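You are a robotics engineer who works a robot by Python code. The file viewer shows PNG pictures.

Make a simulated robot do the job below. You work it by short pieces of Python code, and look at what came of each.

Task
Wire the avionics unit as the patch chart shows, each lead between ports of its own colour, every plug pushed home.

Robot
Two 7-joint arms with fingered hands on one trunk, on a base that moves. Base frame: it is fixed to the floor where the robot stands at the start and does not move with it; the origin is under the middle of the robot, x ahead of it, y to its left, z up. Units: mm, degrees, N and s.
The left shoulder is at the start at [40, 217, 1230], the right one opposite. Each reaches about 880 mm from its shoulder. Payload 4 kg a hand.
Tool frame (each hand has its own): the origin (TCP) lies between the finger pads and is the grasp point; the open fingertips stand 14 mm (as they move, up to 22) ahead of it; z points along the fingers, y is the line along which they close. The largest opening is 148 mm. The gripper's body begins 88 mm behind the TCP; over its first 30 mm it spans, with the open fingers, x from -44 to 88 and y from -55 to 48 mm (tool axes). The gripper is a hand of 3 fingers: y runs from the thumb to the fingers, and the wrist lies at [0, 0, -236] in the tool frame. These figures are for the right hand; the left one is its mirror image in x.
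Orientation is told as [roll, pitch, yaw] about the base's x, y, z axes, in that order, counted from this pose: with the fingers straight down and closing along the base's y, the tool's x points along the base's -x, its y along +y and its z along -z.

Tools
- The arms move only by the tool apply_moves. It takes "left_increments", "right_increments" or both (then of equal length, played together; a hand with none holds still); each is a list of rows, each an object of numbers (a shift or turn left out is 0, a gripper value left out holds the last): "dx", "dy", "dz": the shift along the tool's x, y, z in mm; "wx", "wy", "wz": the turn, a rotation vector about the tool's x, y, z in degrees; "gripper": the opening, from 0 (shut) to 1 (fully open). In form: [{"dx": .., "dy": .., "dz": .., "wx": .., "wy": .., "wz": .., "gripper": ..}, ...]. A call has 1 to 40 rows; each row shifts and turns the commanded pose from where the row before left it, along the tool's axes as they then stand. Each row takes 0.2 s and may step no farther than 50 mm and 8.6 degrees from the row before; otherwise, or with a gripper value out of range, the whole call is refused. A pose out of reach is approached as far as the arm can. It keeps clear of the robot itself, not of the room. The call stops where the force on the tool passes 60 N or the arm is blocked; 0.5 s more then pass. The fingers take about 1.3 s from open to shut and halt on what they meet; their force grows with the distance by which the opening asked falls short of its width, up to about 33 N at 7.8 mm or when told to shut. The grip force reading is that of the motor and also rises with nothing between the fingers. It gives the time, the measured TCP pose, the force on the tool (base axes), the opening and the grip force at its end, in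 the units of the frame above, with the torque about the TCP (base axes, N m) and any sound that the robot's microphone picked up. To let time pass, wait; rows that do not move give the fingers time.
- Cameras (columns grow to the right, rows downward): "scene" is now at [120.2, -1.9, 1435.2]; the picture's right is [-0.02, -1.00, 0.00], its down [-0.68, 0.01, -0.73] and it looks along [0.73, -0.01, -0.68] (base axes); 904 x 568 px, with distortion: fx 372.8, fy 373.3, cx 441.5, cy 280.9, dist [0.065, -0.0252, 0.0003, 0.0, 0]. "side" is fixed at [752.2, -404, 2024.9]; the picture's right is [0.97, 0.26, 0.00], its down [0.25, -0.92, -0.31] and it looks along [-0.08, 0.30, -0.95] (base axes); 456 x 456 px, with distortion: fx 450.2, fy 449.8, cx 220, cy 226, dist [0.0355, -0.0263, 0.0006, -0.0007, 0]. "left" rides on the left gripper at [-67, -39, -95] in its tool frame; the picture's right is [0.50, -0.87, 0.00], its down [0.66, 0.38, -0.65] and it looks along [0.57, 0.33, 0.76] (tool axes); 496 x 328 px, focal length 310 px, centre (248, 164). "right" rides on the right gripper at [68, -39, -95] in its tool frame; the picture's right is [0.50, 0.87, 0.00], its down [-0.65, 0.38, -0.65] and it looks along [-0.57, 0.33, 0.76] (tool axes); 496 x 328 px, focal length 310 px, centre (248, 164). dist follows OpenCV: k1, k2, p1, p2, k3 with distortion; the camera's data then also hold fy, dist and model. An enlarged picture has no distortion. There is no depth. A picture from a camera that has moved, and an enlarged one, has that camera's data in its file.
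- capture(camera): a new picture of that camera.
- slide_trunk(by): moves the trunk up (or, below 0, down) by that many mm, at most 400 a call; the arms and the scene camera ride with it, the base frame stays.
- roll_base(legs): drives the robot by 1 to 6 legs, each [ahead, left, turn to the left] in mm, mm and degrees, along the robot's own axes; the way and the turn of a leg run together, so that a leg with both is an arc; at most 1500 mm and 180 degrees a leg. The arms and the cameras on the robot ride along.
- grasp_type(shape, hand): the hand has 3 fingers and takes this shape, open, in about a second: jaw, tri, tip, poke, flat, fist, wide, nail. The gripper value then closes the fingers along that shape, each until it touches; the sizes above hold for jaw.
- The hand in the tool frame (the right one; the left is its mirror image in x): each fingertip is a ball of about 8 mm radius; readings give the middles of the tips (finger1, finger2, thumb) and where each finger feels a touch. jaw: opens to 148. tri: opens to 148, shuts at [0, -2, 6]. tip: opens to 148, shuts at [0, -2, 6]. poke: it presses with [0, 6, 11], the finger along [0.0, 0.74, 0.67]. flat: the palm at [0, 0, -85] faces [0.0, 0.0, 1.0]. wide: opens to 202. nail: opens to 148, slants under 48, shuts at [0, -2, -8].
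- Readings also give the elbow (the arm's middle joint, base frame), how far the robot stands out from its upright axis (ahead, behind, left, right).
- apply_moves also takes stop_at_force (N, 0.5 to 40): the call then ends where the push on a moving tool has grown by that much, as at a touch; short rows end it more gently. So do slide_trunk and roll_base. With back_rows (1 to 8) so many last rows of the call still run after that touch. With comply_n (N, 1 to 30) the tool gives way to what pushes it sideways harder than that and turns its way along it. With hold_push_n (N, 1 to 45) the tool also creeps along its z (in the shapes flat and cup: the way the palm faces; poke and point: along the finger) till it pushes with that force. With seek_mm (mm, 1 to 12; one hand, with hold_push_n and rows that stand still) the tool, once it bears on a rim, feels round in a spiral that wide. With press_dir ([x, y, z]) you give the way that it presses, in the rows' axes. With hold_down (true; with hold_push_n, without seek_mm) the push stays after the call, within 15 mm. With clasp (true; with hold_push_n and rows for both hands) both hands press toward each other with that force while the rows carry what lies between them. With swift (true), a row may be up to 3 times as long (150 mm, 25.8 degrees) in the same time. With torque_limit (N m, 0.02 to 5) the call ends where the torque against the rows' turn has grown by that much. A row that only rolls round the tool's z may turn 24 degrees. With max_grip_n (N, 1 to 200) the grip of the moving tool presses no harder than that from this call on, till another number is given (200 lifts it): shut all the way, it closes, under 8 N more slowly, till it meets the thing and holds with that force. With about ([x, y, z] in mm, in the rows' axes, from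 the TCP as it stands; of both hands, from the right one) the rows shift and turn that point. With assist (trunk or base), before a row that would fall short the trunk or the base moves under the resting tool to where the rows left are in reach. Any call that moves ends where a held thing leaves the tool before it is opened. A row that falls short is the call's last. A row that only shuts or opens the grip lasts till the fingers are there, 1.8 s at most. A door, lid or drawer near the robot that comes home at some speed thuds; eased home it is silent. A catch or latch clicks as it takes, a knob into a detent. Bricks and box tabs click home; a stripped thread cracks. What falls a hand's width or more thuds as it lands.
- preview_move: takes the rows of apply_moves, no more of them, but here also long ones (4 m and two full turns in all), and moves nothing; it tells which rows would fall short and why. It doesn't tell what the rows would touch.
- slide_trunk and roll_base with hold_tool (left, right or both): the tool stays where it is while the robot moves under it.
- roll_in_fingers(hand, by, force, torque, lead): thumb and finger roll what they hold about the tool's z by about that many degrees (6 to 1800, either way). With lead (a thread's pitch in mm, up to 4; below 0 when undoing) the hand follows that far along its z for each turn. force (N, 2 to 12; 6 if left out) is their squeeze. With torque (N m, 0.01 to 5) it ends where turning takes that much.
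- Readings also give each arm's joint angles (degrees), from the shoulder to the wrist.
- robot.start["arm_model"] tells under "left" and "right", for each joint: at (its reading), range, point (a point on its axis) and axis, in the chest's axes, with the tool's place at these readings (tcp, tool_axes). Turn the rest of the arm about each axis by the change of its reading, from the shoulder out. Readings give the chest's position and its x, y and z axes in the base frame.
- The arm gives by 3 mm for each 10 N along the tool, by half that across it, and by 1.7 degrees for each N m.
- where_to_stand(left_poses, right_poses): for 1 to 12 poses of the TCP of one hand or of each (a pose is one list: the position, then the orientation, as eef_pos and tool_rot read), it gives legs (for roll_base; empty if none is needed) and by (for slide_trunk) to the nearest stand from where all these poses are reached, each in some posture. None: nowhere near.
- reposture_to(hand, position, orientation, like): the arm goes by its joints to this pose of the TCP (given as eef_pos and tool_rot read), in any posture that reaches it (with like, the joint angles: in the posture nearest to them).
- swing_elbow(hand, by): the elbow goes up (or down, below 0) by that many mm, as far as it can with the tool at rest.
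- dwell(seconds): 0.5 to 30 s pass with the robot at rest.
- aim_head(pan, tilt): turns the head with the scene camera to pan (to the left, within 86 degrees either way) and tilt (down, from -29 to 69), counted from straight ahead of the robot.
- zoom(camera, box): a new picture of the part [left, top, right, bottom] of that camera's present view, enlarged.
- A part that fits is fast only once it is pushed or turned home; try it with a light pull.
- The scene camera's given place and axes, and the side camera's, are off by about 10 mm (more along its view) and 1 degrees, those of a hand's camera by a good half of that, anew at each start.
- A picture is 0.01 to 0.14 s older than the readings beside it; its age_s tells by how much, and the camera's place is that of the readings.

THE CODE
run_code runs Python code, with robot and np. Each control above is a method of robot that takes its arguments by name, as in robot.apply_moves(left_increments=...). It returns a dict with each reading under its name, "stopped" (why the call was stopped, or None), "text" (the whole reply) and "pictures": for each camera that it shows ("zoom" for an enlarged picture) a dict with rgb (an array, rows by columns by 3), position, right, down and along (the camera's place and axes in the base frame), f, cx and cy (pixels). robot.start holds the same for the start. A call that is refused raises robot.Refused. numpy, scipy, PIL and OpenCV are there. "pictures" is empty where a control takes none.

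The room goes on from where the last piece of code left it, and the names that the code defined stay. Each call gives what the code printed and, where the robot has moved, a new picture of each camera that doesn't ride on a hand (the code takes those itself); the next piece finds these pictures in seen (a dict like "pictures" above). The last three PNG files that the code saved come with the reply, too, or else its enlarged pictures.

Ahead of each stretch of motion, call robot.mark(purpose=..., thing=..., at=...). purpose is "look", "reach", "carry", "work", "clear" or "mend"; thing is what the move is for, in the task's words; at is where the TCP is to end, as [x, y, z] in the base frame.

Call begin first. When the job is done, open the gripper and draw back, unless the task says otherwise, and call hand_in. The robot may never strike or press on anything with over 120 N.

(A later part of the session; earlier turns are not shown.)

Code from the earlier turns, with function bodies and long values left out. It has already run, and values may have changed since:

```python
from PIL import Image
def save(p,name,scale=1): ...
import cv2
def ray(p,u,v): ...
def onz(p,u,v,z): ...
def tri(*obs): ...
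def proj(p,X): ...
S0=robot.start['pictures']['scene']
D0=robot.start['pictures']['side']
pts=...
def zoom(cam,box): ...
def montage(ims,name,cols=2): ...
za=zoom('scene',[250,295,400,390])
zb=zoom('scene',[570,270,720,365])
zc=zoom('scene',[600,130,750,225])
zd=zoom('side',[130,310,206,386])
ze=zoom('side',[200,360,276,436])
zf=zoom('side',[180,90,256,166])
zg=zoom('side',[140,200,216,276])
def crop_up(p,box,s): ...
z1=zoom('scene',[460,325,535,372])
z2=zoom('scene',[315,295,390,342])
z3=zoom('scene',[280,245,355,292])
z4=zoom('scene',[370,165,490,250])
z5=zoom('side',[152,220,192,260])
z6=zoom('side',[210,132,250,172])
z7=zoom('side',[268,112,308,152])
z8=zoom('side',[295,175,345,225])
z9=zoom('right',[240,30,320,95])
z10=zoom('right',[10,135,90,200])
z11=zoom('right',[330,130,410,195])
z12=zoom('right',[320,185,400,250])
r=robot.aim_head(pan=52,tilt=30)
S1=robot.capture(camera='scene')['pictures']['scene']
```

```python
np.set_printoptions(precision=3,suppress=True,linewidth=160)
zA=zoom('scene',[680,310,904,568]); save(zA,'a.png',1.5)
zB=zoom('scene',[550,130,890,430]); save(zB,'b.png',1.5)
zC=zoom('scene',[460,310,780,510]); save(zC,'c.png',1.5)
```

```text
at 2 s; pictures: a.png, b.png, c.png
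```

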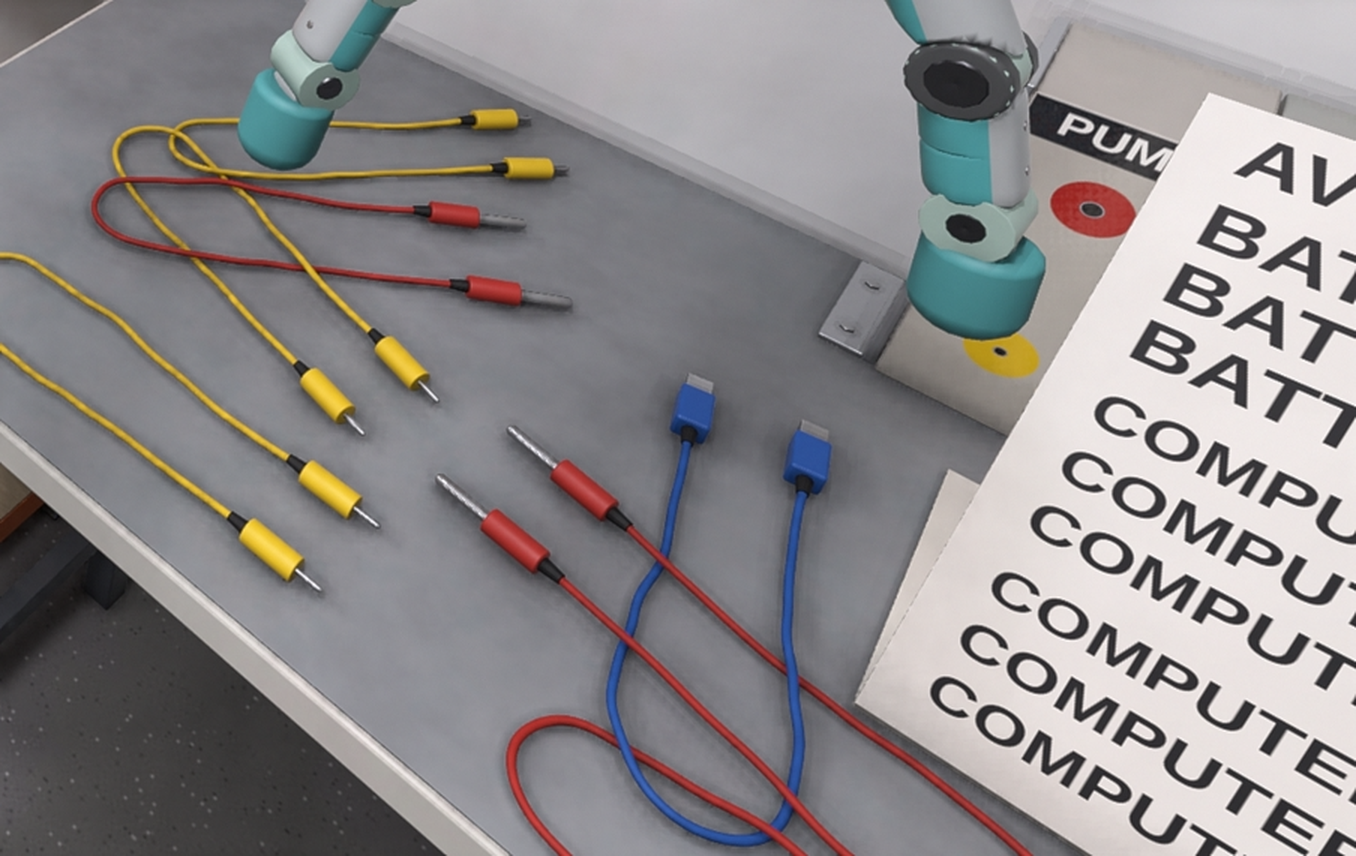

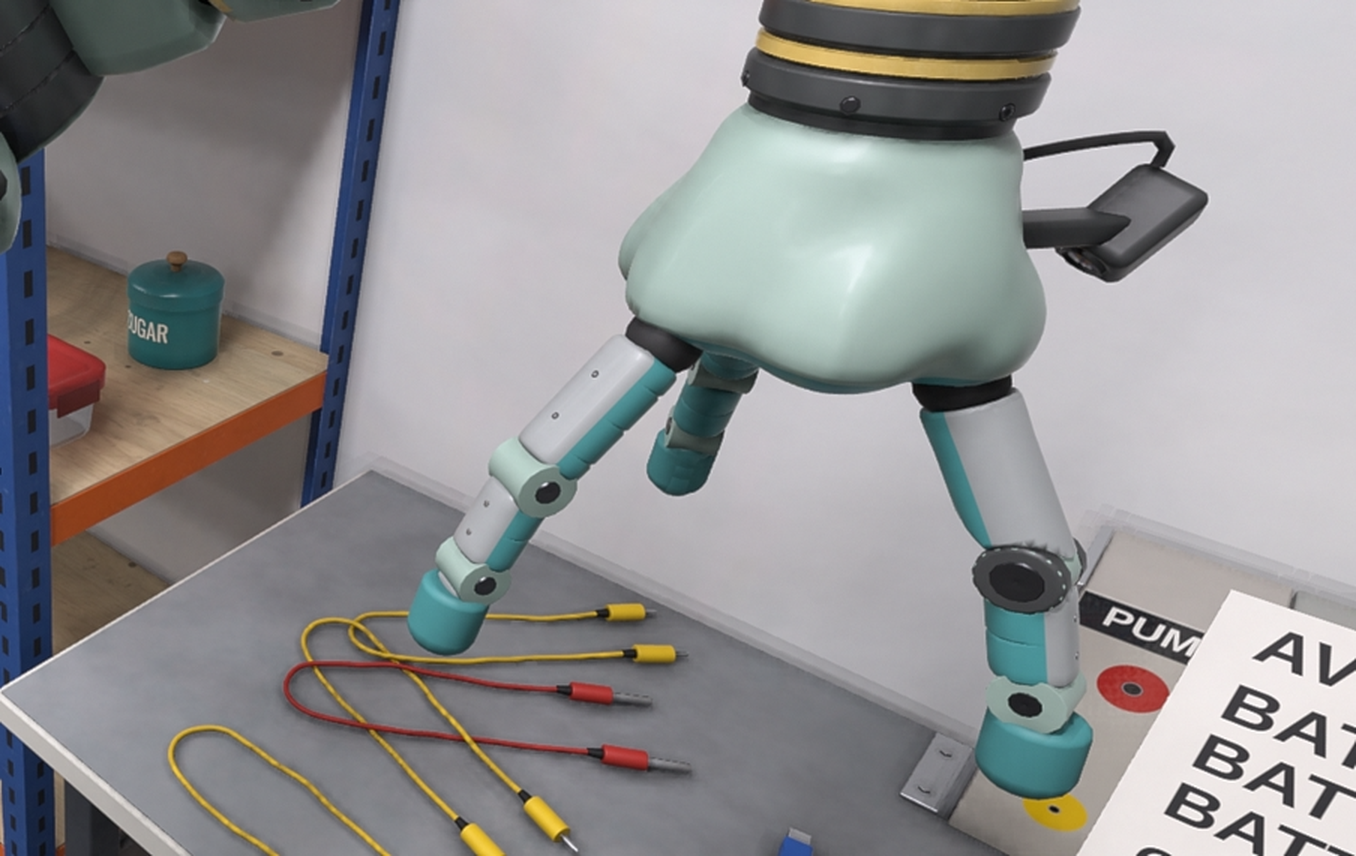

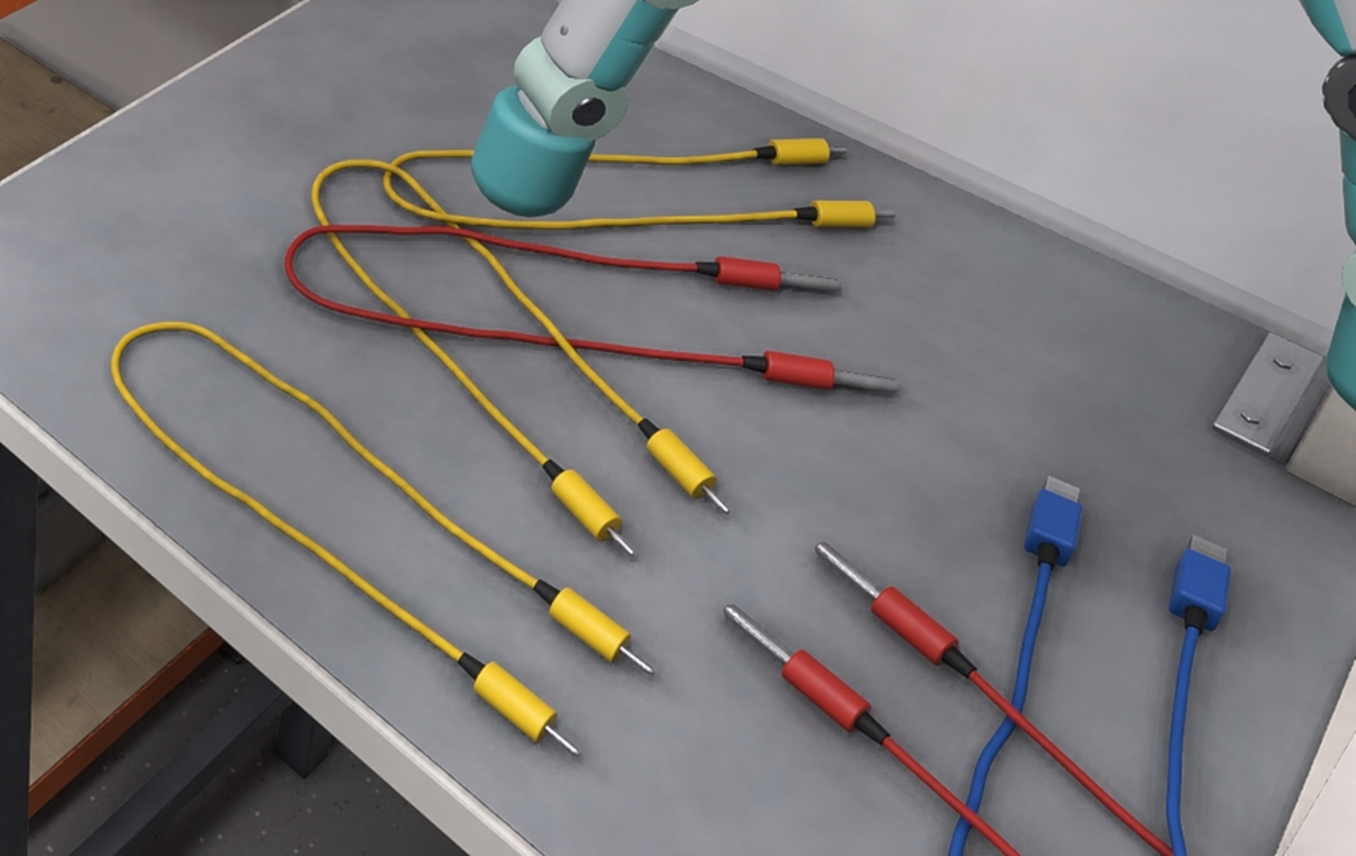

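```python
from scipy.spatial.transform import Rotation as Rot
from scipy.optimize import least_squares
def cmask(rgb,col):
    a=np.asarray(rgb).astype(float)+1; R,G,B=a[...,0],a[...,1],a[...,2]
    if col=='r': return (R/np.maximum(G,B)>1.7)&(R>40)
    if col=='y': return (np.minimum(R,G)/B>1.6)&(G/R>0.6)&(R>50)
    if col=='b': return (B/R>1.6)&(B>35)&(B/G>1.25)
def blobs(p,col,k,minA=10):
    m=cmask(p['rgb'],col).astype(np.uint8)
    m=cv2.morphologyEx(m,cv2.MORPH_OPEN,cv2.getStructuringElement(cv2.MORPH_ELLIPSE,(k,k)))
    n,lab,st,c=cv2.connectedComponentsWithStats(m)
    return [(c[i],st[i,4]) for i in range(1,n) if st[i,4]>=minA]
ZT=858.
res={}
def tiles(cam,W,H,w,h,x0=0,y0=0,x1=None,y1=None):
    out=[]
    x1=x1 or W; y1=y1 or H
    nx=int(np.ceil((x1-x0-w)/(w*0.7)))+1; ny=int(np.ceil((y1-y0-h)/(h*0.7)))+1
    for x in np.linspace(x0,x1-w,nx):
        for y in np.linspace(y0,y1-h,ny):
            out.append(zoom(cam,[x,y,x+w,y+h]))
    return out
sideT=tiles('side',456,456,150,150,100,40,370,456)
sceneT=tiles('scene',904,568,226,142,480,310,904,540)
rightT=tiles('right',496,328,165,110,0,0,496,270)
def plug_blobs(p,z=ZT+8):
    out=[]
    for col in 'ryb':
        dist=abs((p['position'][2]-z)/p['along'][2]); k=int(round(8*p['f']/dist))|1
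        for c,A in blobs(p,col,max(k,3)):
            H,W=p['rgb'].shape[:2]; mg=22*p['f']/dist
            if mg<c[0]<W-mg and mg<c[1]<H-mg:
                out.append((col,c,A,onz(p,*c,z)))
    return out
for p in sideT:
    for col,c,A,X in plug_blobs(p): print(col,c.round(1),A,X.round(1))
```

```text
r [364.2 332.9] 378 [596.5 177.8 866. ]
r [419.2 354.1] 396 [651.8 169.8 866. ]
y [396.7 239. ] 401 [600.8 282.7 866. ]
y [284.8 245.7] 385 [499.  247.9 866. ]
y [337.1 256.9] 396 [550.6 249.1 866. ]
r [363.8  64.3] 389 [596.5 177.5 866. ]
r [418.7  85.1] 385 [651.7 169.9 866. ]
r [190.2 317.2] 467 [ 512.3 -102.4  866. ]
r [247.  320.9] 465 [561.8 -92.8 866. ]
y [417.6 368. ] 143 [718.2 -95.5 866. ]
y [400.1 372.6] 128 [ 704.4 -103.4  866. ]
b [379.5 378. ] 94 [ 688.3 -112.8  866. ]
b [363.5 382.5] 84 [ 675.8 -120.3  866. ]
r [190.1  47.9] 461 [ 512.3 -102.3  866. ]
r [246.9  51.7] 461 [561.7 -92.8 866. ]
y [418.4  98.4] 153 [718.3 -95.  866. ]
y [401.  102.5] 127 [ 704.6 -102.5  866. ]
y [414.5 215.5] 180 [ 740.5 -195.5  866. ]
y [395.6 219. ] 166 [ 725.7 -202.5  866. ]
y [378.5 220.5] 156 [ 712.  -207.5  866. ]
b [379.6 109.5] 85 [ 688.2 -113.4  866. ]
b [364. 113.] 57 [ 675.9 -119.9  866. ]
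b [357.9 222.5] 126 [ 695.6 -213.6  866. ]
b [341.5 225.5] 105 [ 682.9 -219.7  866. ]
b [326.5 227. ] 93 [ 670.8 -224.2  866. ]
b [160.7 359. ] 701 [ 568.1 -364.5  866. ]
b [219.2 381.7] 692 [ 619.8 -369.4  866. ]
b [160.3  91.1] 704 [ 568.1 -364.7  866. ]
b [218.9 113.5] 692 [ 619.8 -369.4  866. ]
b [418.1 243.8] 767 [ 802.  -424.7  866. ]
r [409.9 255.4] 377 [786.3 313.8 866. ]
r [356.1 288.7] 397 [744.3 265.6 866. ]
r [181.9 332.9] 375 [596.5 177.8 866. ]
r [236.8 354.1] 386 [651.8 169.7 866. ]
y [214.4 239.1] 393 [600.8 282.7 866. ]
y [102.7 245.5] 386 [499.  248.2 866. ]
y [155.  257.1] 397 [550.8 249.  866. ]
y [263.7 262.8] 407 [652.9 269.9 866. ]
b [329.4 392. ] 537 [744.2 154.2 866. ]
r [182.2  64.1] 379 [596.5 177.7 866. ]
r [236.9  85.1] 391 [651.6 169.9 866. ]
r [ 65.1 320.9] 468 [561.7 -92.8 866. ]
r [318.7 346.3] 211 [783.6 -57.6 866. ]
r [298.  351.5] 189 [767.1 -66.9 866. ]
r [278.  356.5] 181 [751.2 -75.9 866. ]
y [254.5 362.5] 157 [732.6 -86.5 866. ]
y [235.7 368.1] 144 [718.  -95.6 866. ]
y [218.6 372. ] 141 [ 704.4 -102.9  866. ]
b [329.3 123. ] 532 [744.  154.3 866. ]
b [197.6 378. ] 94 [ 688.1 -112.8  866. ]
b [182.  381.5] 66 [ 675.8 -119.4  866. ]
r [65.1 51.9] 463 [561.8 -92.7 866. ]
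r [318.7  77.3] 212 [783.6 -57.5 866. ]
r [298.   82.5] 189 [767.1 -66.9 866. ]
r [277.9  88. ] 173 [751.3 -76.3 866. ]
r [297.1 208.1] 229 [ 792.3 -175.1  866. ]
r [276.  210.5] 213 [ 775.4 -181.7  866. ]
r [255.8 213.5] 187 [ 759.4 -188.6  866. ]
y [254.5  93.5] 157 [732.7 -86.4 866. ]
y [235.6  99.5] 152 [718.1 -96.  866. ]
y [218.7 103.1] 139 [ 704.6 -102.9  866. ]
y [231.9 216.5] 185 [ 740.4 -196.5  866. ]
y [213.5 219. ] 167 [ 725.8 -202.5  866. ]
y [196.1 221.1] 140 [ 711.9 -208.1  866. ]
b [197.6 109. ] 94 [ 688.2 -112.8  866. ]
b [182.  112.5] 66 [ 675.8 -119.3  866. ]
b [167. 116.] 57 [ 664.  -125.7  866. ]
b [175.2 224.1] 118 [ 695.4 -215.1  866. ]
b [159.5 225.5] 103 [ 682.8 -219.7  866. ]
b [144.5 226.5] 84 [ 670.8 -223.8  866. ]
b [ 37.4 381.4] 689 [ 619.9 -369.4  866. ]
b [ 37.2 113.6] 693 [ 619.8 -369.5  866. ]
b [235.9 243.5] 757 [ 801.9 -424.7  866. ]
b [257.1 310.3] 808 [ 830.2 -468.5  866. ]
r [228.  255.2] 375 [786.2 314.  866. ]
r [173.9 288.2] 387 [744. 266. 866.]
r [ 54.6 354.1] 388 [651.8 169.9 866. ]
y [ 32.3 238.8] 398 [600.9 283.1 866. ]
y [350.9 255.3] 446 [899.8 344.3 866. ]
y [ 81.5 262.8] 404 [652.8 269.9 866. ]
y [310.4 283.1] 447 [868.1 304.8 866. ]
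b [147.2 392.1] 540 [744.  154.4 866. ]
r [55.1 85. ] 390 [651.8 170.  866. ]
r [136.9 346.1] 207 [783.7 -57.4 866. ]
r [116.  351.5] 189 [767.2 -66.9 866. ]
r [ 96. 357.] 174 [751.4 -76.3 866. ]
y [ 72.5 362.5] 157 [732.6 -86.5 866. ]
y [ 54.1 367.6] 130 [718.2 -95.1 866. ]
y [ 36.6 372.1] 140 [ 704.5 -102.9  866. ]
b [147.6 123. ] 541 [744.2 154.3 866. ]
r [136.6  77.2] 212 [783.6 -57.6 866. ]
r [115.8  82.5] 194 [767.1 -67.1 866. ]
r [95.9 87.4] 181 [751.3 -75.9 866. ]
r [114.8 208.1] 236 [ 792.1 -175.1  866. ]
r [ 93.8 210.8] 208 [ 775.4 -181.9  866. ]
r [ 73.5 213.5] 185 [ 759.3 -188.7  866. ]
y [71.9 93.9] 170 [732.5 -87.  866. ]
y [53.5 99. ] 144 [718.1 -95.6 866. ]
y [ 36.3 102.9] 140 [ 704.5 -102.9  866. ]
y [ 49.5 216.5] 180 [ 740.2 -196.4  866. ]
y [ 31.5 218.4] 176 [ 725.8 -202.   866. ]
b [ 53.7 243.7] 765 [ 802.  -424.6  866. ]
b [ 74.8 310.9] 818 [ 830.3 -468.5  866. ]
at 2 s; pictures: 065_zoom.png, 066_zoom.png, 067_zoom.png
```

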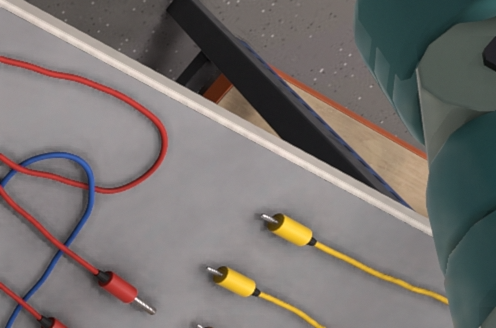

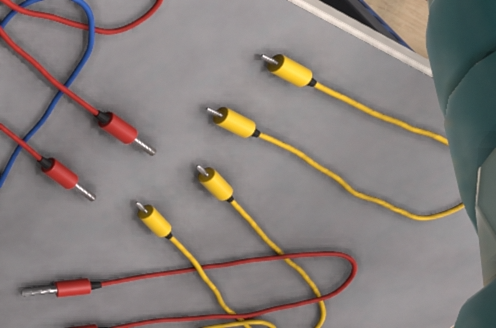

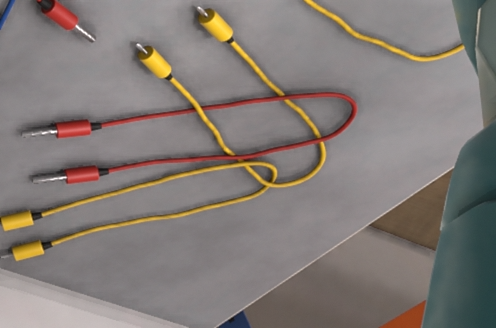

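```python
P0={'Y1a':(499,248),'Y1b':(550.7,249),'Y2a':(600.8,282.8),'Y2b':(652.8,270),'Y3a':(868,305),'Y3b':(900,344),
'R1a':(744,266),'R1b':(786,314),'R2a':(596.5,177.7),'R2b':(651.7,170),'R3a':(512.3,-102.3),'R3b':(561.8,-92.8),
'B1a':(744,154.3),'B1b':(748,100),'B2a':(568,-364.6),'B2b':(619.8,-369.4),'B3a':(802,-424.7),'B3b':(830,-468.5)}
def nrm(p,u,v):
    o,d=ray(p,u,v); zc=d@p['along']
    # orthonormalised camera frame
    return np.array([d@p['right']/zc,d@p['down']/zc])
def camR(p):
    M=np.array([p['right'],p['down'],p['along']],float).T
    U,_,Vt=np.linalg.svd(M); return U@Vt
OBS=[] # (cam, pos, R, xy, sigma_rad, id)
def addobs(cam,p,u,v,pid,sig_px=0.7):
    OBS.append((cam,np.array(p['position'],float),camR(p),nrm(p,u,v),sig_px/p['f'],pid))
def collect(cam,ps,tol=22,sig=1.5):
    got={}
    for p in ps:
        for col,c,A,X in plug_blobs(p):
            k=min((k for k in P0 if k[0].lower()==col),key=lambda k:np.hypot(*(X[:2]-P0[k])))
            if np.hypot(*(X[:2]-P0[k]))<tol and (k not in got or A>got[k][2]): got[k]=(p,c,A)
    for k,(p,c,A) in got.items(): addobs(cam,p,c[0],c[1],k,sig)
    print(cam,sorted(got))
def upz(p,s=4):
    q=dict(p); q['rgb']=cv2.resize(np.asarray(p['rgb']),None,fx=s,fy=s,interpolation=cv2.INTER_CUBIC)
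    q['f']=p['f']*s; q['cx']=(p['cx']+.5)*s-.5; q['cy']=(p['cy']+.5)*s-.5
    if 'fy' in p:q['fy']=p['fy']*s
    return q
collect('side',sideT); collect('scene',sceneT); collect('right',rightT); collect('scene',[upz(S0)],sig=2.5)
PRI={'scene':(10,1.),'side':(10,1.),'left':(5,.6),'right':(5,.6)}
CAMS=['scene','side','left','right']
CAL={c:np.zeros(6) for c in CAMS}
def applycal(pos,R,d):
    return pos+R@d[:3], R@Rot.from_rotvec(np.radians(d[3:])).as_matrix()
def BA(OBS,init,extra=None,verbose=True):
    ids=sorted({o[5] for o in OBS}); ix={k:i for i,k in enumerate(ids)}
    x0=np.concatenate([np.concatenate([CAL[c] for c in CAMS])]+[np.array(init[k],float) for k in ids])
    ci=np.array([CAMS.index(o[0]) for o in OBS]); pos=np.array([o[1] for o in OBS]); Rs=np.array([o[2] for o in OBS]); xy=np.array([o[3] for o in OBS]); sg=np.array([o[4] for o in OBS]); pi=np.array([ix[o[5]] for o in OBS])
    def f(x,full=True):
        D=x[:24].reshape(4,6); X=x[24:].reshape(-1,3)
        dR=Rot.from_rotvec(np.radians(D[:,3:])).as_matrix()
        v=np.einsum('nji,nj->ni',Rs,X[pi]-pos)-D[ci,:3]; v=np.einsum('nji,nj->ni',dR[ci],v)
        r=((v[:,:2]/v[:,2:])-xy)/sg[:,None]
        if not full: return r
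        pr=np.concatenate([np.r_[D[i,:3]/PRI[c][0],D[i,3:]/PRI[c][1]] for i,c in enumerate(CAMS)])
        e=extra({k:X[ix[k]] for k in ids}) if extra else []
        return np.concatenate([r.ravel(),pr,e])
    s=least_squares(f,x0,loss='soft_l1',f_scale=2.)
    r=f(s.x,False)
    D=s.x[:24].reshape(4,6); X=s.x[24:].reshape(-1,3)
    if verbose:
        for i,c in enumerate(CAMS):
            if (ci==i).any(): print(c,D[i].round(2),'rms',np.sqrt((r[ci==i]**2).mean()).round(2),(ci==i).sum())
    return {c:D[i] for i,c in enumerate(CAMS)},{k:X[ix[k]] for k in ids},r
def flat(X):
    z=np.array([X[k][2] for k in X if k in P0]); return (z-z.mean())/0.5
cal,PX,r=BA(OBS,{k:(*v,866) for k,v in P0.items()},flat)
CAL.update(cal)
for k in PX: print(k,PX[k].round(1))
def fix(p,cam):
    q=dict(p); pos,R=applycal(np.array(p['position'],float),camR(p),CAL[cam])
    q['position']=pos;q['right'],q['down'],q['along']=R.T; return q
def projN(p,X):
    d=np.asarray(X,float)-p['position']; zc=d@p['along']; x=d@p['right']/zc; y=d@p['down']/zc
    if p.get('dist') is not None:
        k1,k2,p1,p2,k3=p['dist']; r2=x*x+y*y; k=1+k1*r2+k2*r2*r2+k3*r2**3
        x,y=x*k+2*p1*x*y+p2*(r2+2*x*x), y*k+p1*(r2+2*y*y)+2*p2*x*y
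    return np.stack([p['f']*x+p['cx'],p.get('fy',p['f'])*y+p['cy']],-1)
def ortho(p,z,xr=(400,1050),yr=(-700,850),s=1.,grid=True):
    xs=np.arange(xr[1],xr[0],-1/s); ys=np.arange(yr[1],yr[0],-1/s)
    X=np.stack(list(np.meshgrid(xs,ys,indexing='ij'))+[np.full((len(xs),len(ys)),z)],-1)
    uv=projN(p,X).astype(np.float32)
    im=cv2.remap(np.asarray(p['rgb']),uv[...,0],uv[...,1],cv2.INTER_CUBIC).copy()
    if grid:
        for x in range(int(np.ceil(xr[0]/100))*100,xr[1],100):
            r=int((xr[1]-x)*s); im[r,::3]=(0,255,255); cv2.putText(im,str(x),(2,r-2),0,.4,(0,255,255))
        for y in range(int(np.floor(yr[0]/100)+1)*100,yr[1],100):
            c=int((yr[1]-y)*s); im[::3,c]=(0,255,255); cv2.putText(im,str(y),(c+2,12),0,.4,(0,255,255))
    return im
ZP=np.mean([PX[k][2] for k in PX]); ZT=ZP-7.5; print(ZT)
montage([ortho(fix(D0,'side'),ZT),ortho(fix(S0,'scene'),ZT)],'a.png',1)
```

```text
side ['B1a', 'B2a', 'B2b', 'B3a', 'B3b', 'R1a', 'R1b', 'R2a', 'R2b', 'R3a', 'R3b', 'Y1a', 'Y1b', 'Y2a', 'Y2b', 'Y3a', 'Y3b']
scene ['B1a', 'R1a', 'R1b', 'R2a', 'R2b', 'Y1a', 'Y1b', 'Y2a', 'Y2b', 'Y3a', 'Y3b']
right ['B2b', 'R1a', 'R2a', 'R2b', 'R3a', 'R3b', 'Y1a', 'Y1b', 'Y2a']
scene ['B1a', 'B1b', 'B2a', 'B2b', 'B3a', 'B3b', 'R1a', 'R1b', 'R2a', 'R2b', 'R3a', 'R3b', 'Y1a', 'Y1b', 'Y2a', 'Y2b', 'Y3a', 'Y3b']
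scene [ 3.68  1.67  3.88  0.22 -1.26  0.09] rms 0.36 29
side [ 1.04  1.46  3.38  0.42  0.21 -0.42] rms 0.38 17
right [-1.89 -1.45 -2.73  0.51 -0.19  0.19] rms 0.25 9
B1a [746.8 166.4 864.7]
B1b [761.3 116.7 864.6]
B2a [ 573.8 -355.9  864.6]
B2b [ 625.5 -360.2  864.6]
B3a [ 806.2 -415.7  864.6]
B3b [ 836.1 -457.2  864.6]
R1a [745.8 276.7 864.7]
R1b [788.  325.4 864.7]
R2a [597.8 187.4 864.6]
R2b [653.  180.3 864.6]
R3a [515.8 -94.4 864.6]
R3b [565.2 -84.4 864.6]
Y1a [499.5 257.5 864.5]
Y1b [551.2 259.3 864.5]
Y2a [601.2 294.  864.6]
Y2b [653.6 281.4 864.6]
Y3a [869.7 317.9 864.6]
Y3b [901.3 358.2 864.6]
857.1167212275961
Traceback (most recent call last):
  File "code8", line 80, in <module>
    montage([ortho(fix(D0,'side'),ZT),ortho(fix(S0,'scene'),ZT)],'a.png',1)
             ~~~~~^^^^^^^^^^^^^^^^^^^
  File "code8", line 75, in ortho
    r=int((xr[1]-x)*s); im[r,::3]=(0,255,255); cv2.putText(im,str(x),(2,r-2),0,.4,(0,255,255))
                        ~~^^^^^^^
IndexError: index 650 is out of bounds for axis 0 with size 650
at 2 s; pictures: none, as the robot has not moved
```

```python
def ortho(p,z,xr=(400,1050),yr=(-700,850),s=1.,grid=True):
    xs=np.arange(xr[1],xr[0],-1/s); ys=np.arange(yr[1],yr[0],-1/s)
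    X=np.stack(list(np.meshgrid(xs,ys,indexing='ij'))+[np.full((len(xs),len(ys)),z)],-1)
    uv=projN(p,X).astype(np.float32)
    im=cv2.remap(np.asarray(p['rgb']),uv[...,0],uv[...,1],cv2.INTER_CUBIC).copy()
    if grid:
        for x in range(int(np.floor(xr[0]/100)+1)*100,int(xr[1]),100):
            r=int((xr[1]-x)*s); im[r,::4]=(0,255,255); cv2.putText(im,str(x),(2,r-2),0,.4,(0,255,255))
        for y in range(int(np.floor(yr[0]/100)+1)*100,int(yr[1]),100):
            c=int((yr[1]-y)*s); im[::4,c]=(0,255,255); cv2.putText(im,str(y),(c+2,12),0,.4,(0,255,255))
    return im
s0=fix(S0,'scene'); d0=fix(D0,'side'); s1=fix(S1,'scene')
montage([ortho(d0,ZT),ortho(s0,ZT)],'a.png',1)
for k,(a,b) in pts.items(): print(k,*tri((s0,*a),(d0,*b)))
zs=zoom('side',[190,0,400,110]); save(zs,'b.png',2)
zt=zoom('scene',[380,190,620,420]); save(zt,'c.png',1.5)
```

```text
table near-left [438.195 616.658 849.418] [0.1, 0.1]
table far-left [932.667 643.92  854.229] [1.2, 1.2]
table near-right [ 513.152 -606.887  852.084] [0.7, 0.7]
chart TL [ 791.615   68.085 1122.028] [0.8, 0.8]
chart TR [ 831.308 -355.645 1116.116] [3.1, 3.1]
chart BL [645.299  65.295 862.971] [7.3, 7.3]
chart BR [ 678.19  -361.774  859.333] [1.2, 1.2]
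y1 [500.129 257.61  864.15 ] [0.7, 0.7]
y2 [553.239 262.592 862.498] [1.2, 1.2]
r1 [516.174 -94.81  865.169] [1.0, 1.0]
b1 [ 574.743 -352.522  865.435] [0.7, 0.7]
b2 [ 837.541 -455.828  865.762] [1.2, 1.2]
y5 [903.005 360.596 862.293] [0.1, 0.1]
at 2 s; pictures: a.png, b.png, c.png
```

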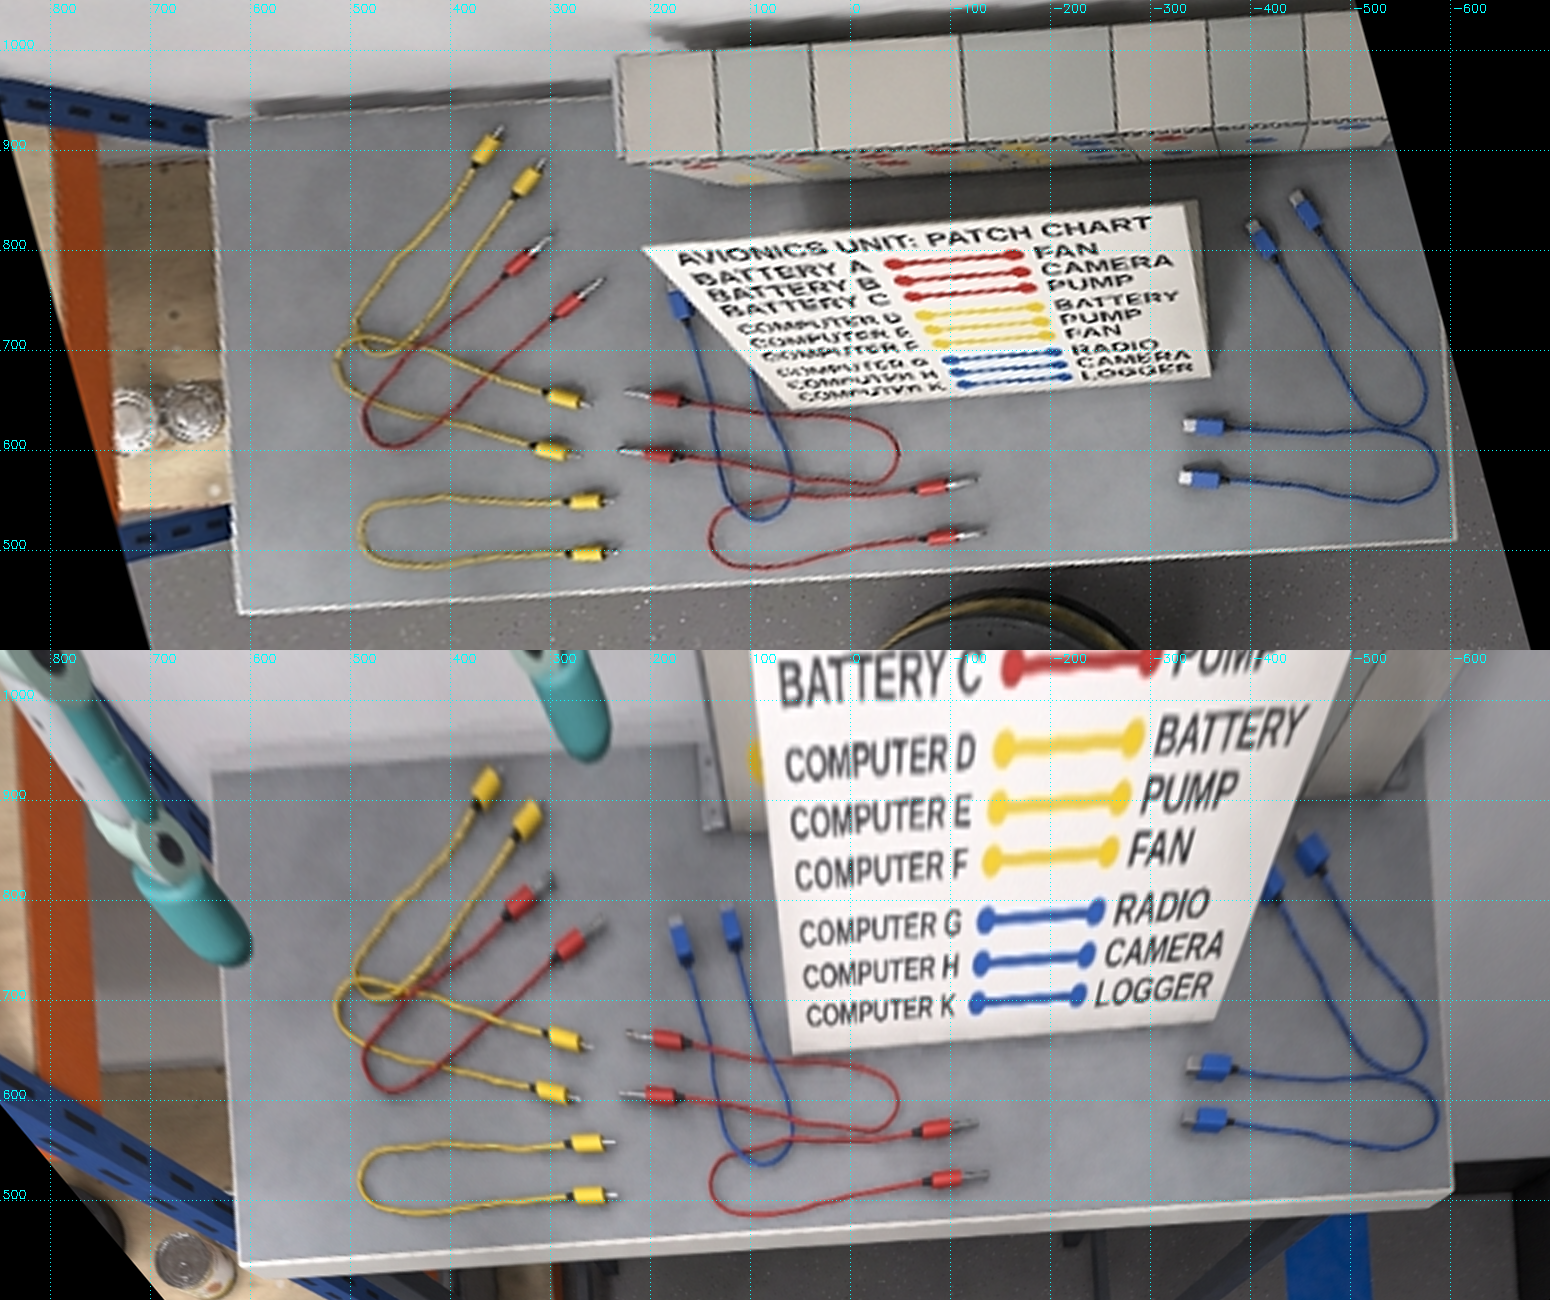

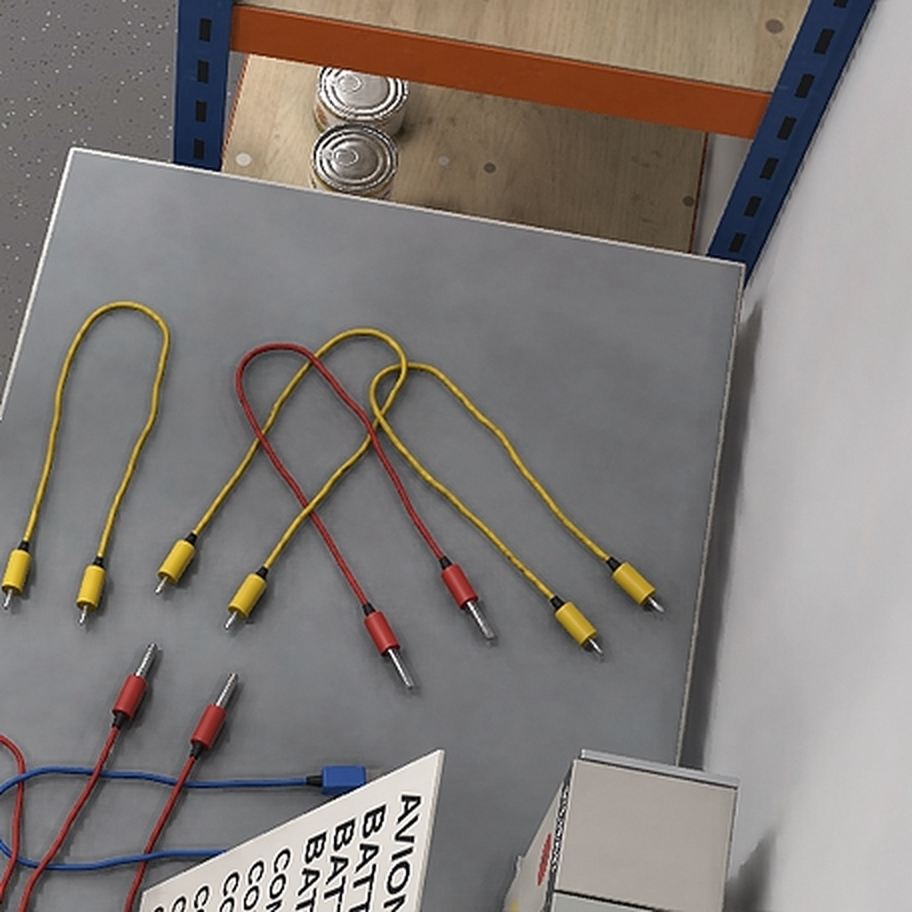

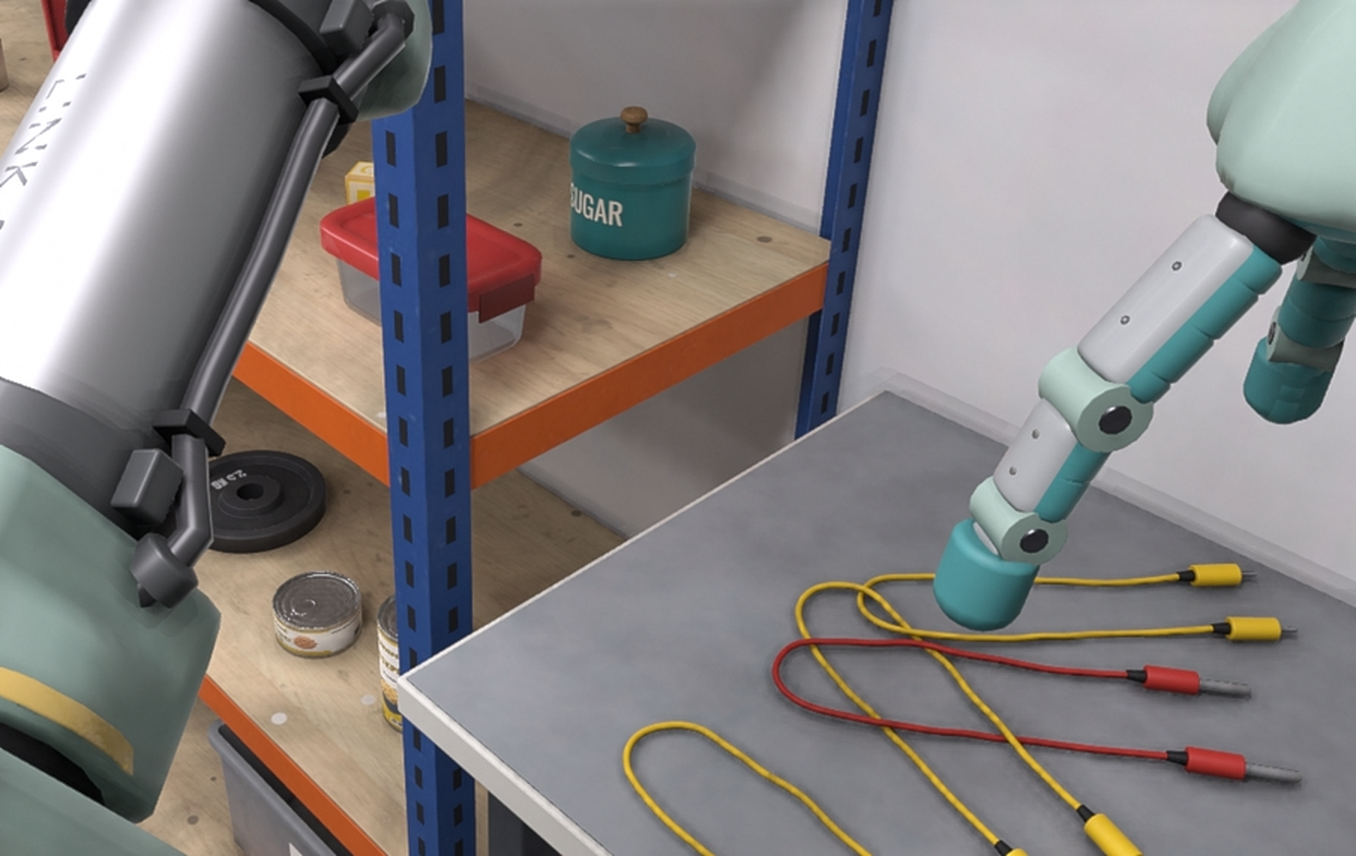

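```python
zr=zoom('side',[0,40,200,320]); save(zr,'a.png',2)
zc1=zoom('side',[185,335,275,375]); zc2=zoom('side',[215,150,305,200]); 
montage([cv2.resize(zc1['rgb'],None,fx=2,fy=2),cv2.resize(zc2['rgb'],None,fx=2,fy=2)],'b.png',1)
AM=robot.start['arm_model']
def rotm(a,deg):
    a=np.asarray(a,float); return Rot.from_rotvec(a/np.linalg.norm(a)*np.radians(deg)).as_matrix()
def fk(h,q):
    m=AM[h]; R=np.eye(3); t=np.zeros(3); P=[];A=[]
    for i in range(7):
        p=np.array(m['point'][i]); a=np.array(m['axis'][i]); a=a/np.linalg.norm(a)
        P.append(R@p+t); A.append(R@a)
        Ri=rotm(a,q[i]-m['at'][i]); t=t+R@(p-Ri@p); R=R@Ri
    return R@np.array(m['tcp'])+t, R@np.array(m['tool_axes']).T, np.array(P),np.array(A)
for h in ('left','right'):
    p,R,P,A=fk(h,AM[h]['at']); print(P); print(np.linalg.norm(P[3]-P[1]),np.linalg.norm(P[5]-P[3]),[np.degrees(np.arccos(A[i]@A[i+1])).round(1) for i in range(6)])
```

```text
[[ 34.9 146.5   1. ]
 [ 34.9 216.7   1. ]
 [107.8 284.5  46.6]
 [293.3 419.1 163.7]
 [344.9 349.5 199.8]
 [405.1 176.3 245. ]
 [405.4 176.2 190. ]]
366.34356825253536 279.39357544510574 [np.float64(90.0), np.float64(90.0), np.float64(90.0), np.float64(90.0), np.float64(60.0), np.float64(60.0)]
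[[  34.9 -146.3    1. ]
 [  34.9 -216.5    1. ]
 [  98.5 -281.8   61.7]
 [ 262.1 -410.3  213.3]
 [ 325.6 -359.7  260.4]
 [ 424.6 -212.7  325.7]
 [ 425.  -212.7  270.7]]
366.40083242263523 279.43831161814586 [np.float64(90.0), np.float64(90.0), np.float64(90.0), np.float64(90.0), np.float64(60.0), np.float64(60.0)]
at 2 s; pictures: a.png, b.png
```

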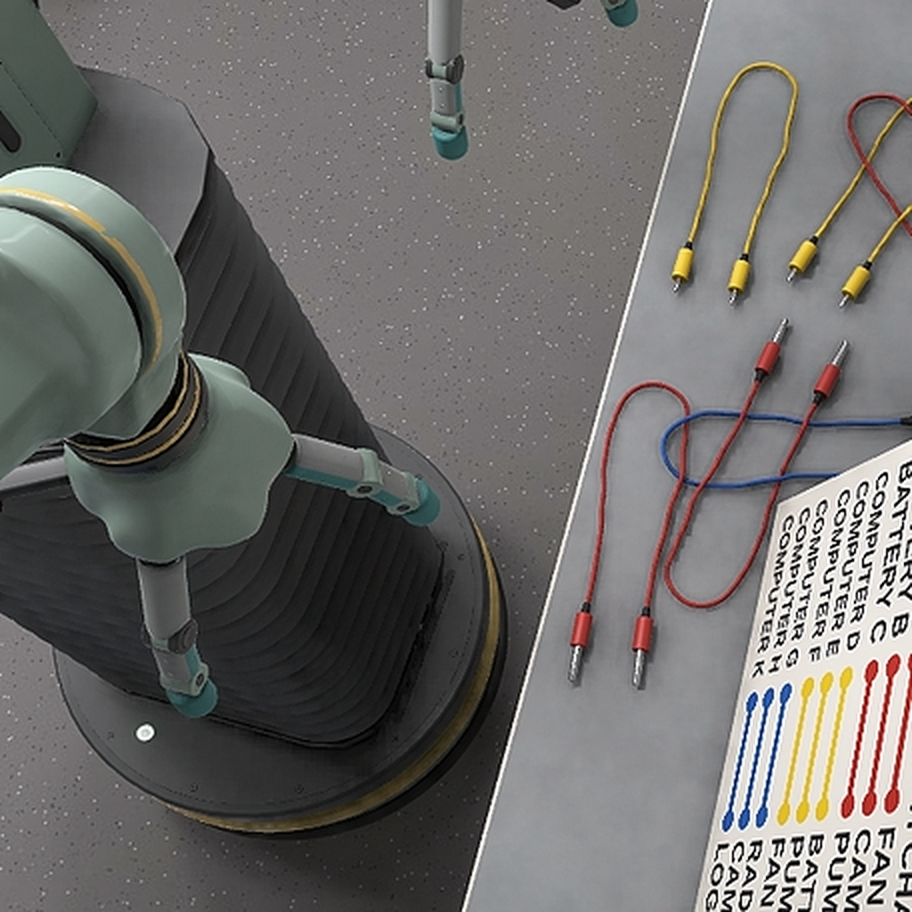

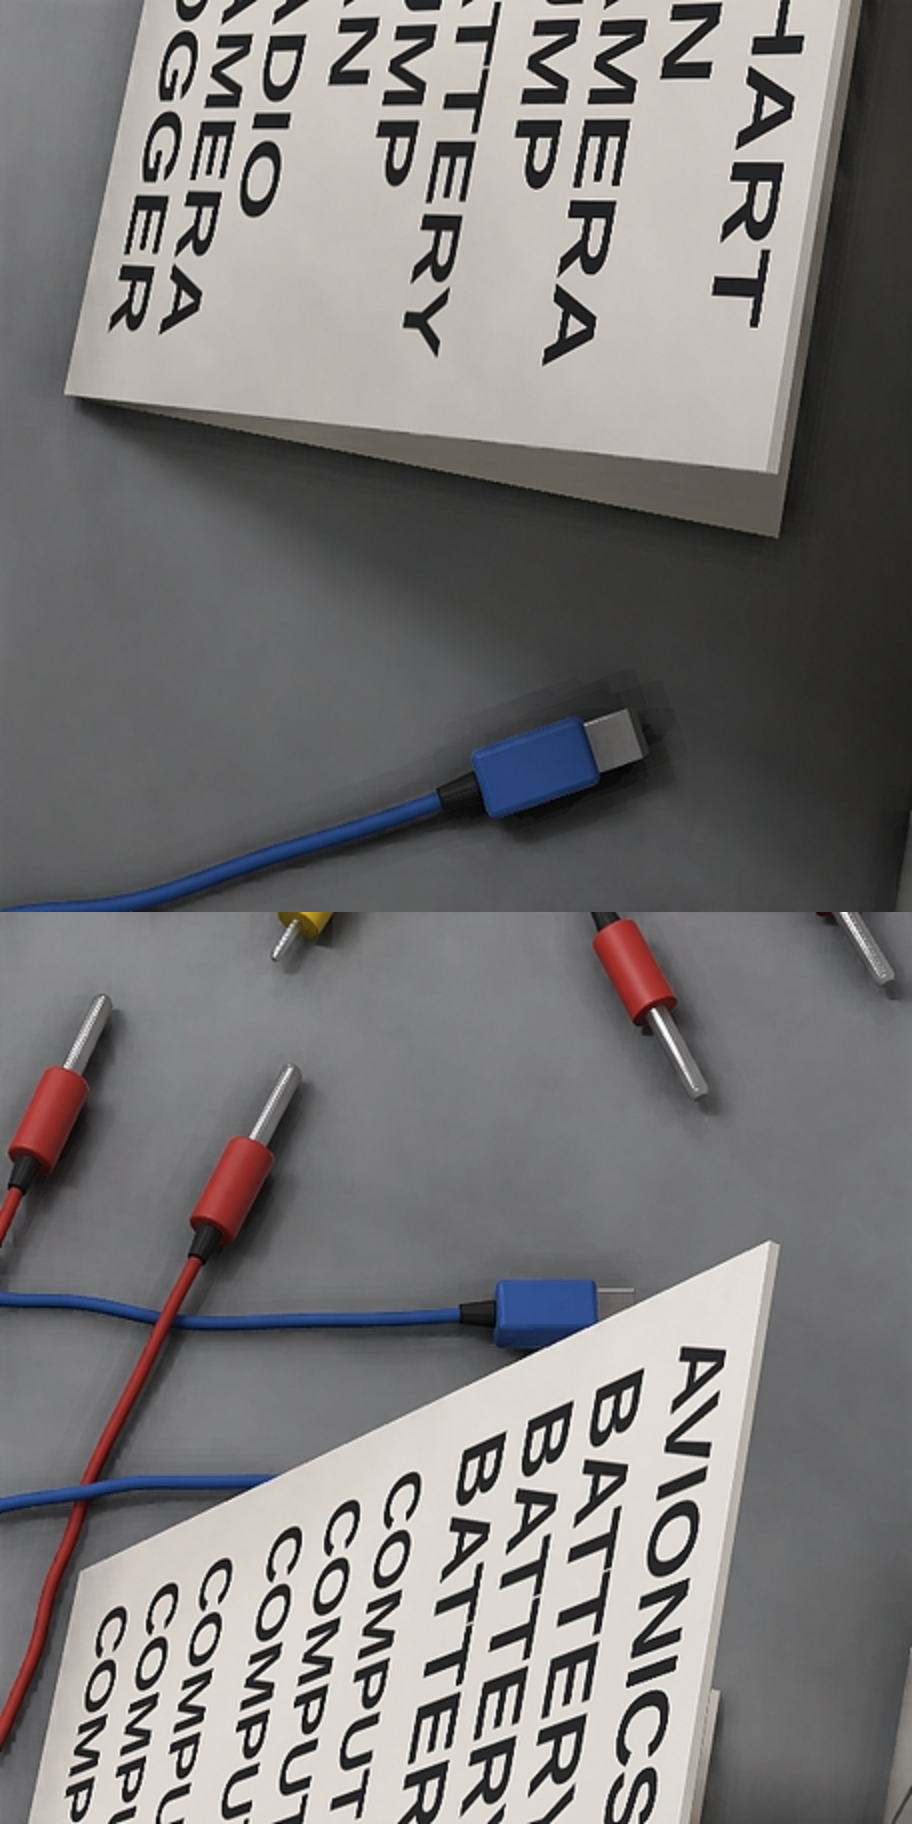

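```python
c1=fix(zc1,'side'); c2=fix(zc2,'side'); rr=fix(zr,'side'); a1=fix(zA,'scene')
TL=tri((c2,772/2,(1243-912)/2),(s0,404,160.5),(a1,1210/1.5,94/1.5)); print('TL',TL)
TR=tri((c1,767/2,472/2),(s0,622.7,148.5)); print('TR',TR)
BL=tri((c2,80/2,(1571-912)/2),(s0,414.3,313),(a1,857/1.5,703/1.5)); print('BL',BL)
BR=tri((c1,65/2,393/2),(s0,616.7,299)); print('BR',BR)
print('base rear right',onz(c1,779/2,538/2,ZT+1),'rear left',tri((c2,718/2,(1690-912)/2),(a1,947/1.5,470/1.5)))
print('col top front-left',tri((rr,212/2,158/2),(s0,387,522)),'front-right',tri((rr,178/2,252/2),(s0,552,522)))
for z in (200,250,300): print(z,onz(rr,445/2,545/2,z),onz(rr,385/2,725/2,z),onz(rr,500/2,600/2,z))
print('unit top front-left',tri((fix(zs,'side'),582/2,757/2),(s0,386.5,172.3)))
print('unit bottom left',onz(a1,877/1.5,372/1.5,ZT))
print('PUMP red',tri((a1,1093/1.5,210/1.5),(fix(z8,'side'),638-456,571-456)),'yellow',tri((a1,1000/1.5,352/1.5),(fix(z8,'side'),567-456,708-456)))
print('shelf near upright',tri((fix(zs,'side'),230/2,48/2),(fix(zt,'scene'),470/1.5,487/1.5)),'far',tri((fix(zs,'side'),753/2,138/2),(fix(zt,'scene'),822/1.5,310/1.5)))
```

```text
TL (array([ 792.667,   68.346, 1120.211]), [0.1, 0.7, 0.6])
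TR (array([ 825.037, -349.261, 1118.74 ]), [0.3, 0.3])
BL (array([642.728,  57.25 , 861.705]), [0.6, 0.8, 0.7])
BR (array([ 674.401, -362.582,  863.284]), [1.4, 1.4])
base rear right [ 852.009 -348.071  858.117] rear left (array([819.086,  71.241, 857.874]), [0.6, 0.6])
col top front-left (array([ 213.287,   61.109, 1143.751]), [28.9, 28.9]) front-right (array([ 217.872,  -33.213, 1174.069]), [43.1, 43.1])
200 [170.928 146.09  200.   ] [ 178.134 -104.699  200.   ] [265.278  92.67  200.   ]
250 [186.916 130.986 250.   ] [ 193.925 -112.918  250.   ] [278.676  79.032 250.   ]
300 [202.904 115.882 300.   ] [ 209.715 -121.137  300.   ] [292.074  65.395 300.   ]
unit top front-left (array([ 869.628,  116.244, 1059.113]), [0.6, 0.6])
unit bottom left [865.262 116.379 857.117]
PUMP red (array([ 868.149,   78.536, 1005.602]), [0.4, 0.4]) yellow (array([868.275,  78.462, 905.09 ]), [0.7, 0.7])
shelf near upright (array([538.255, 674.259, 916.427]), [0.9, 0.9]) far (array([910.325, 698.824, 911.223]), [0.7, 0.7])
at 2 s; pictures: none, as the robot has not moved
```

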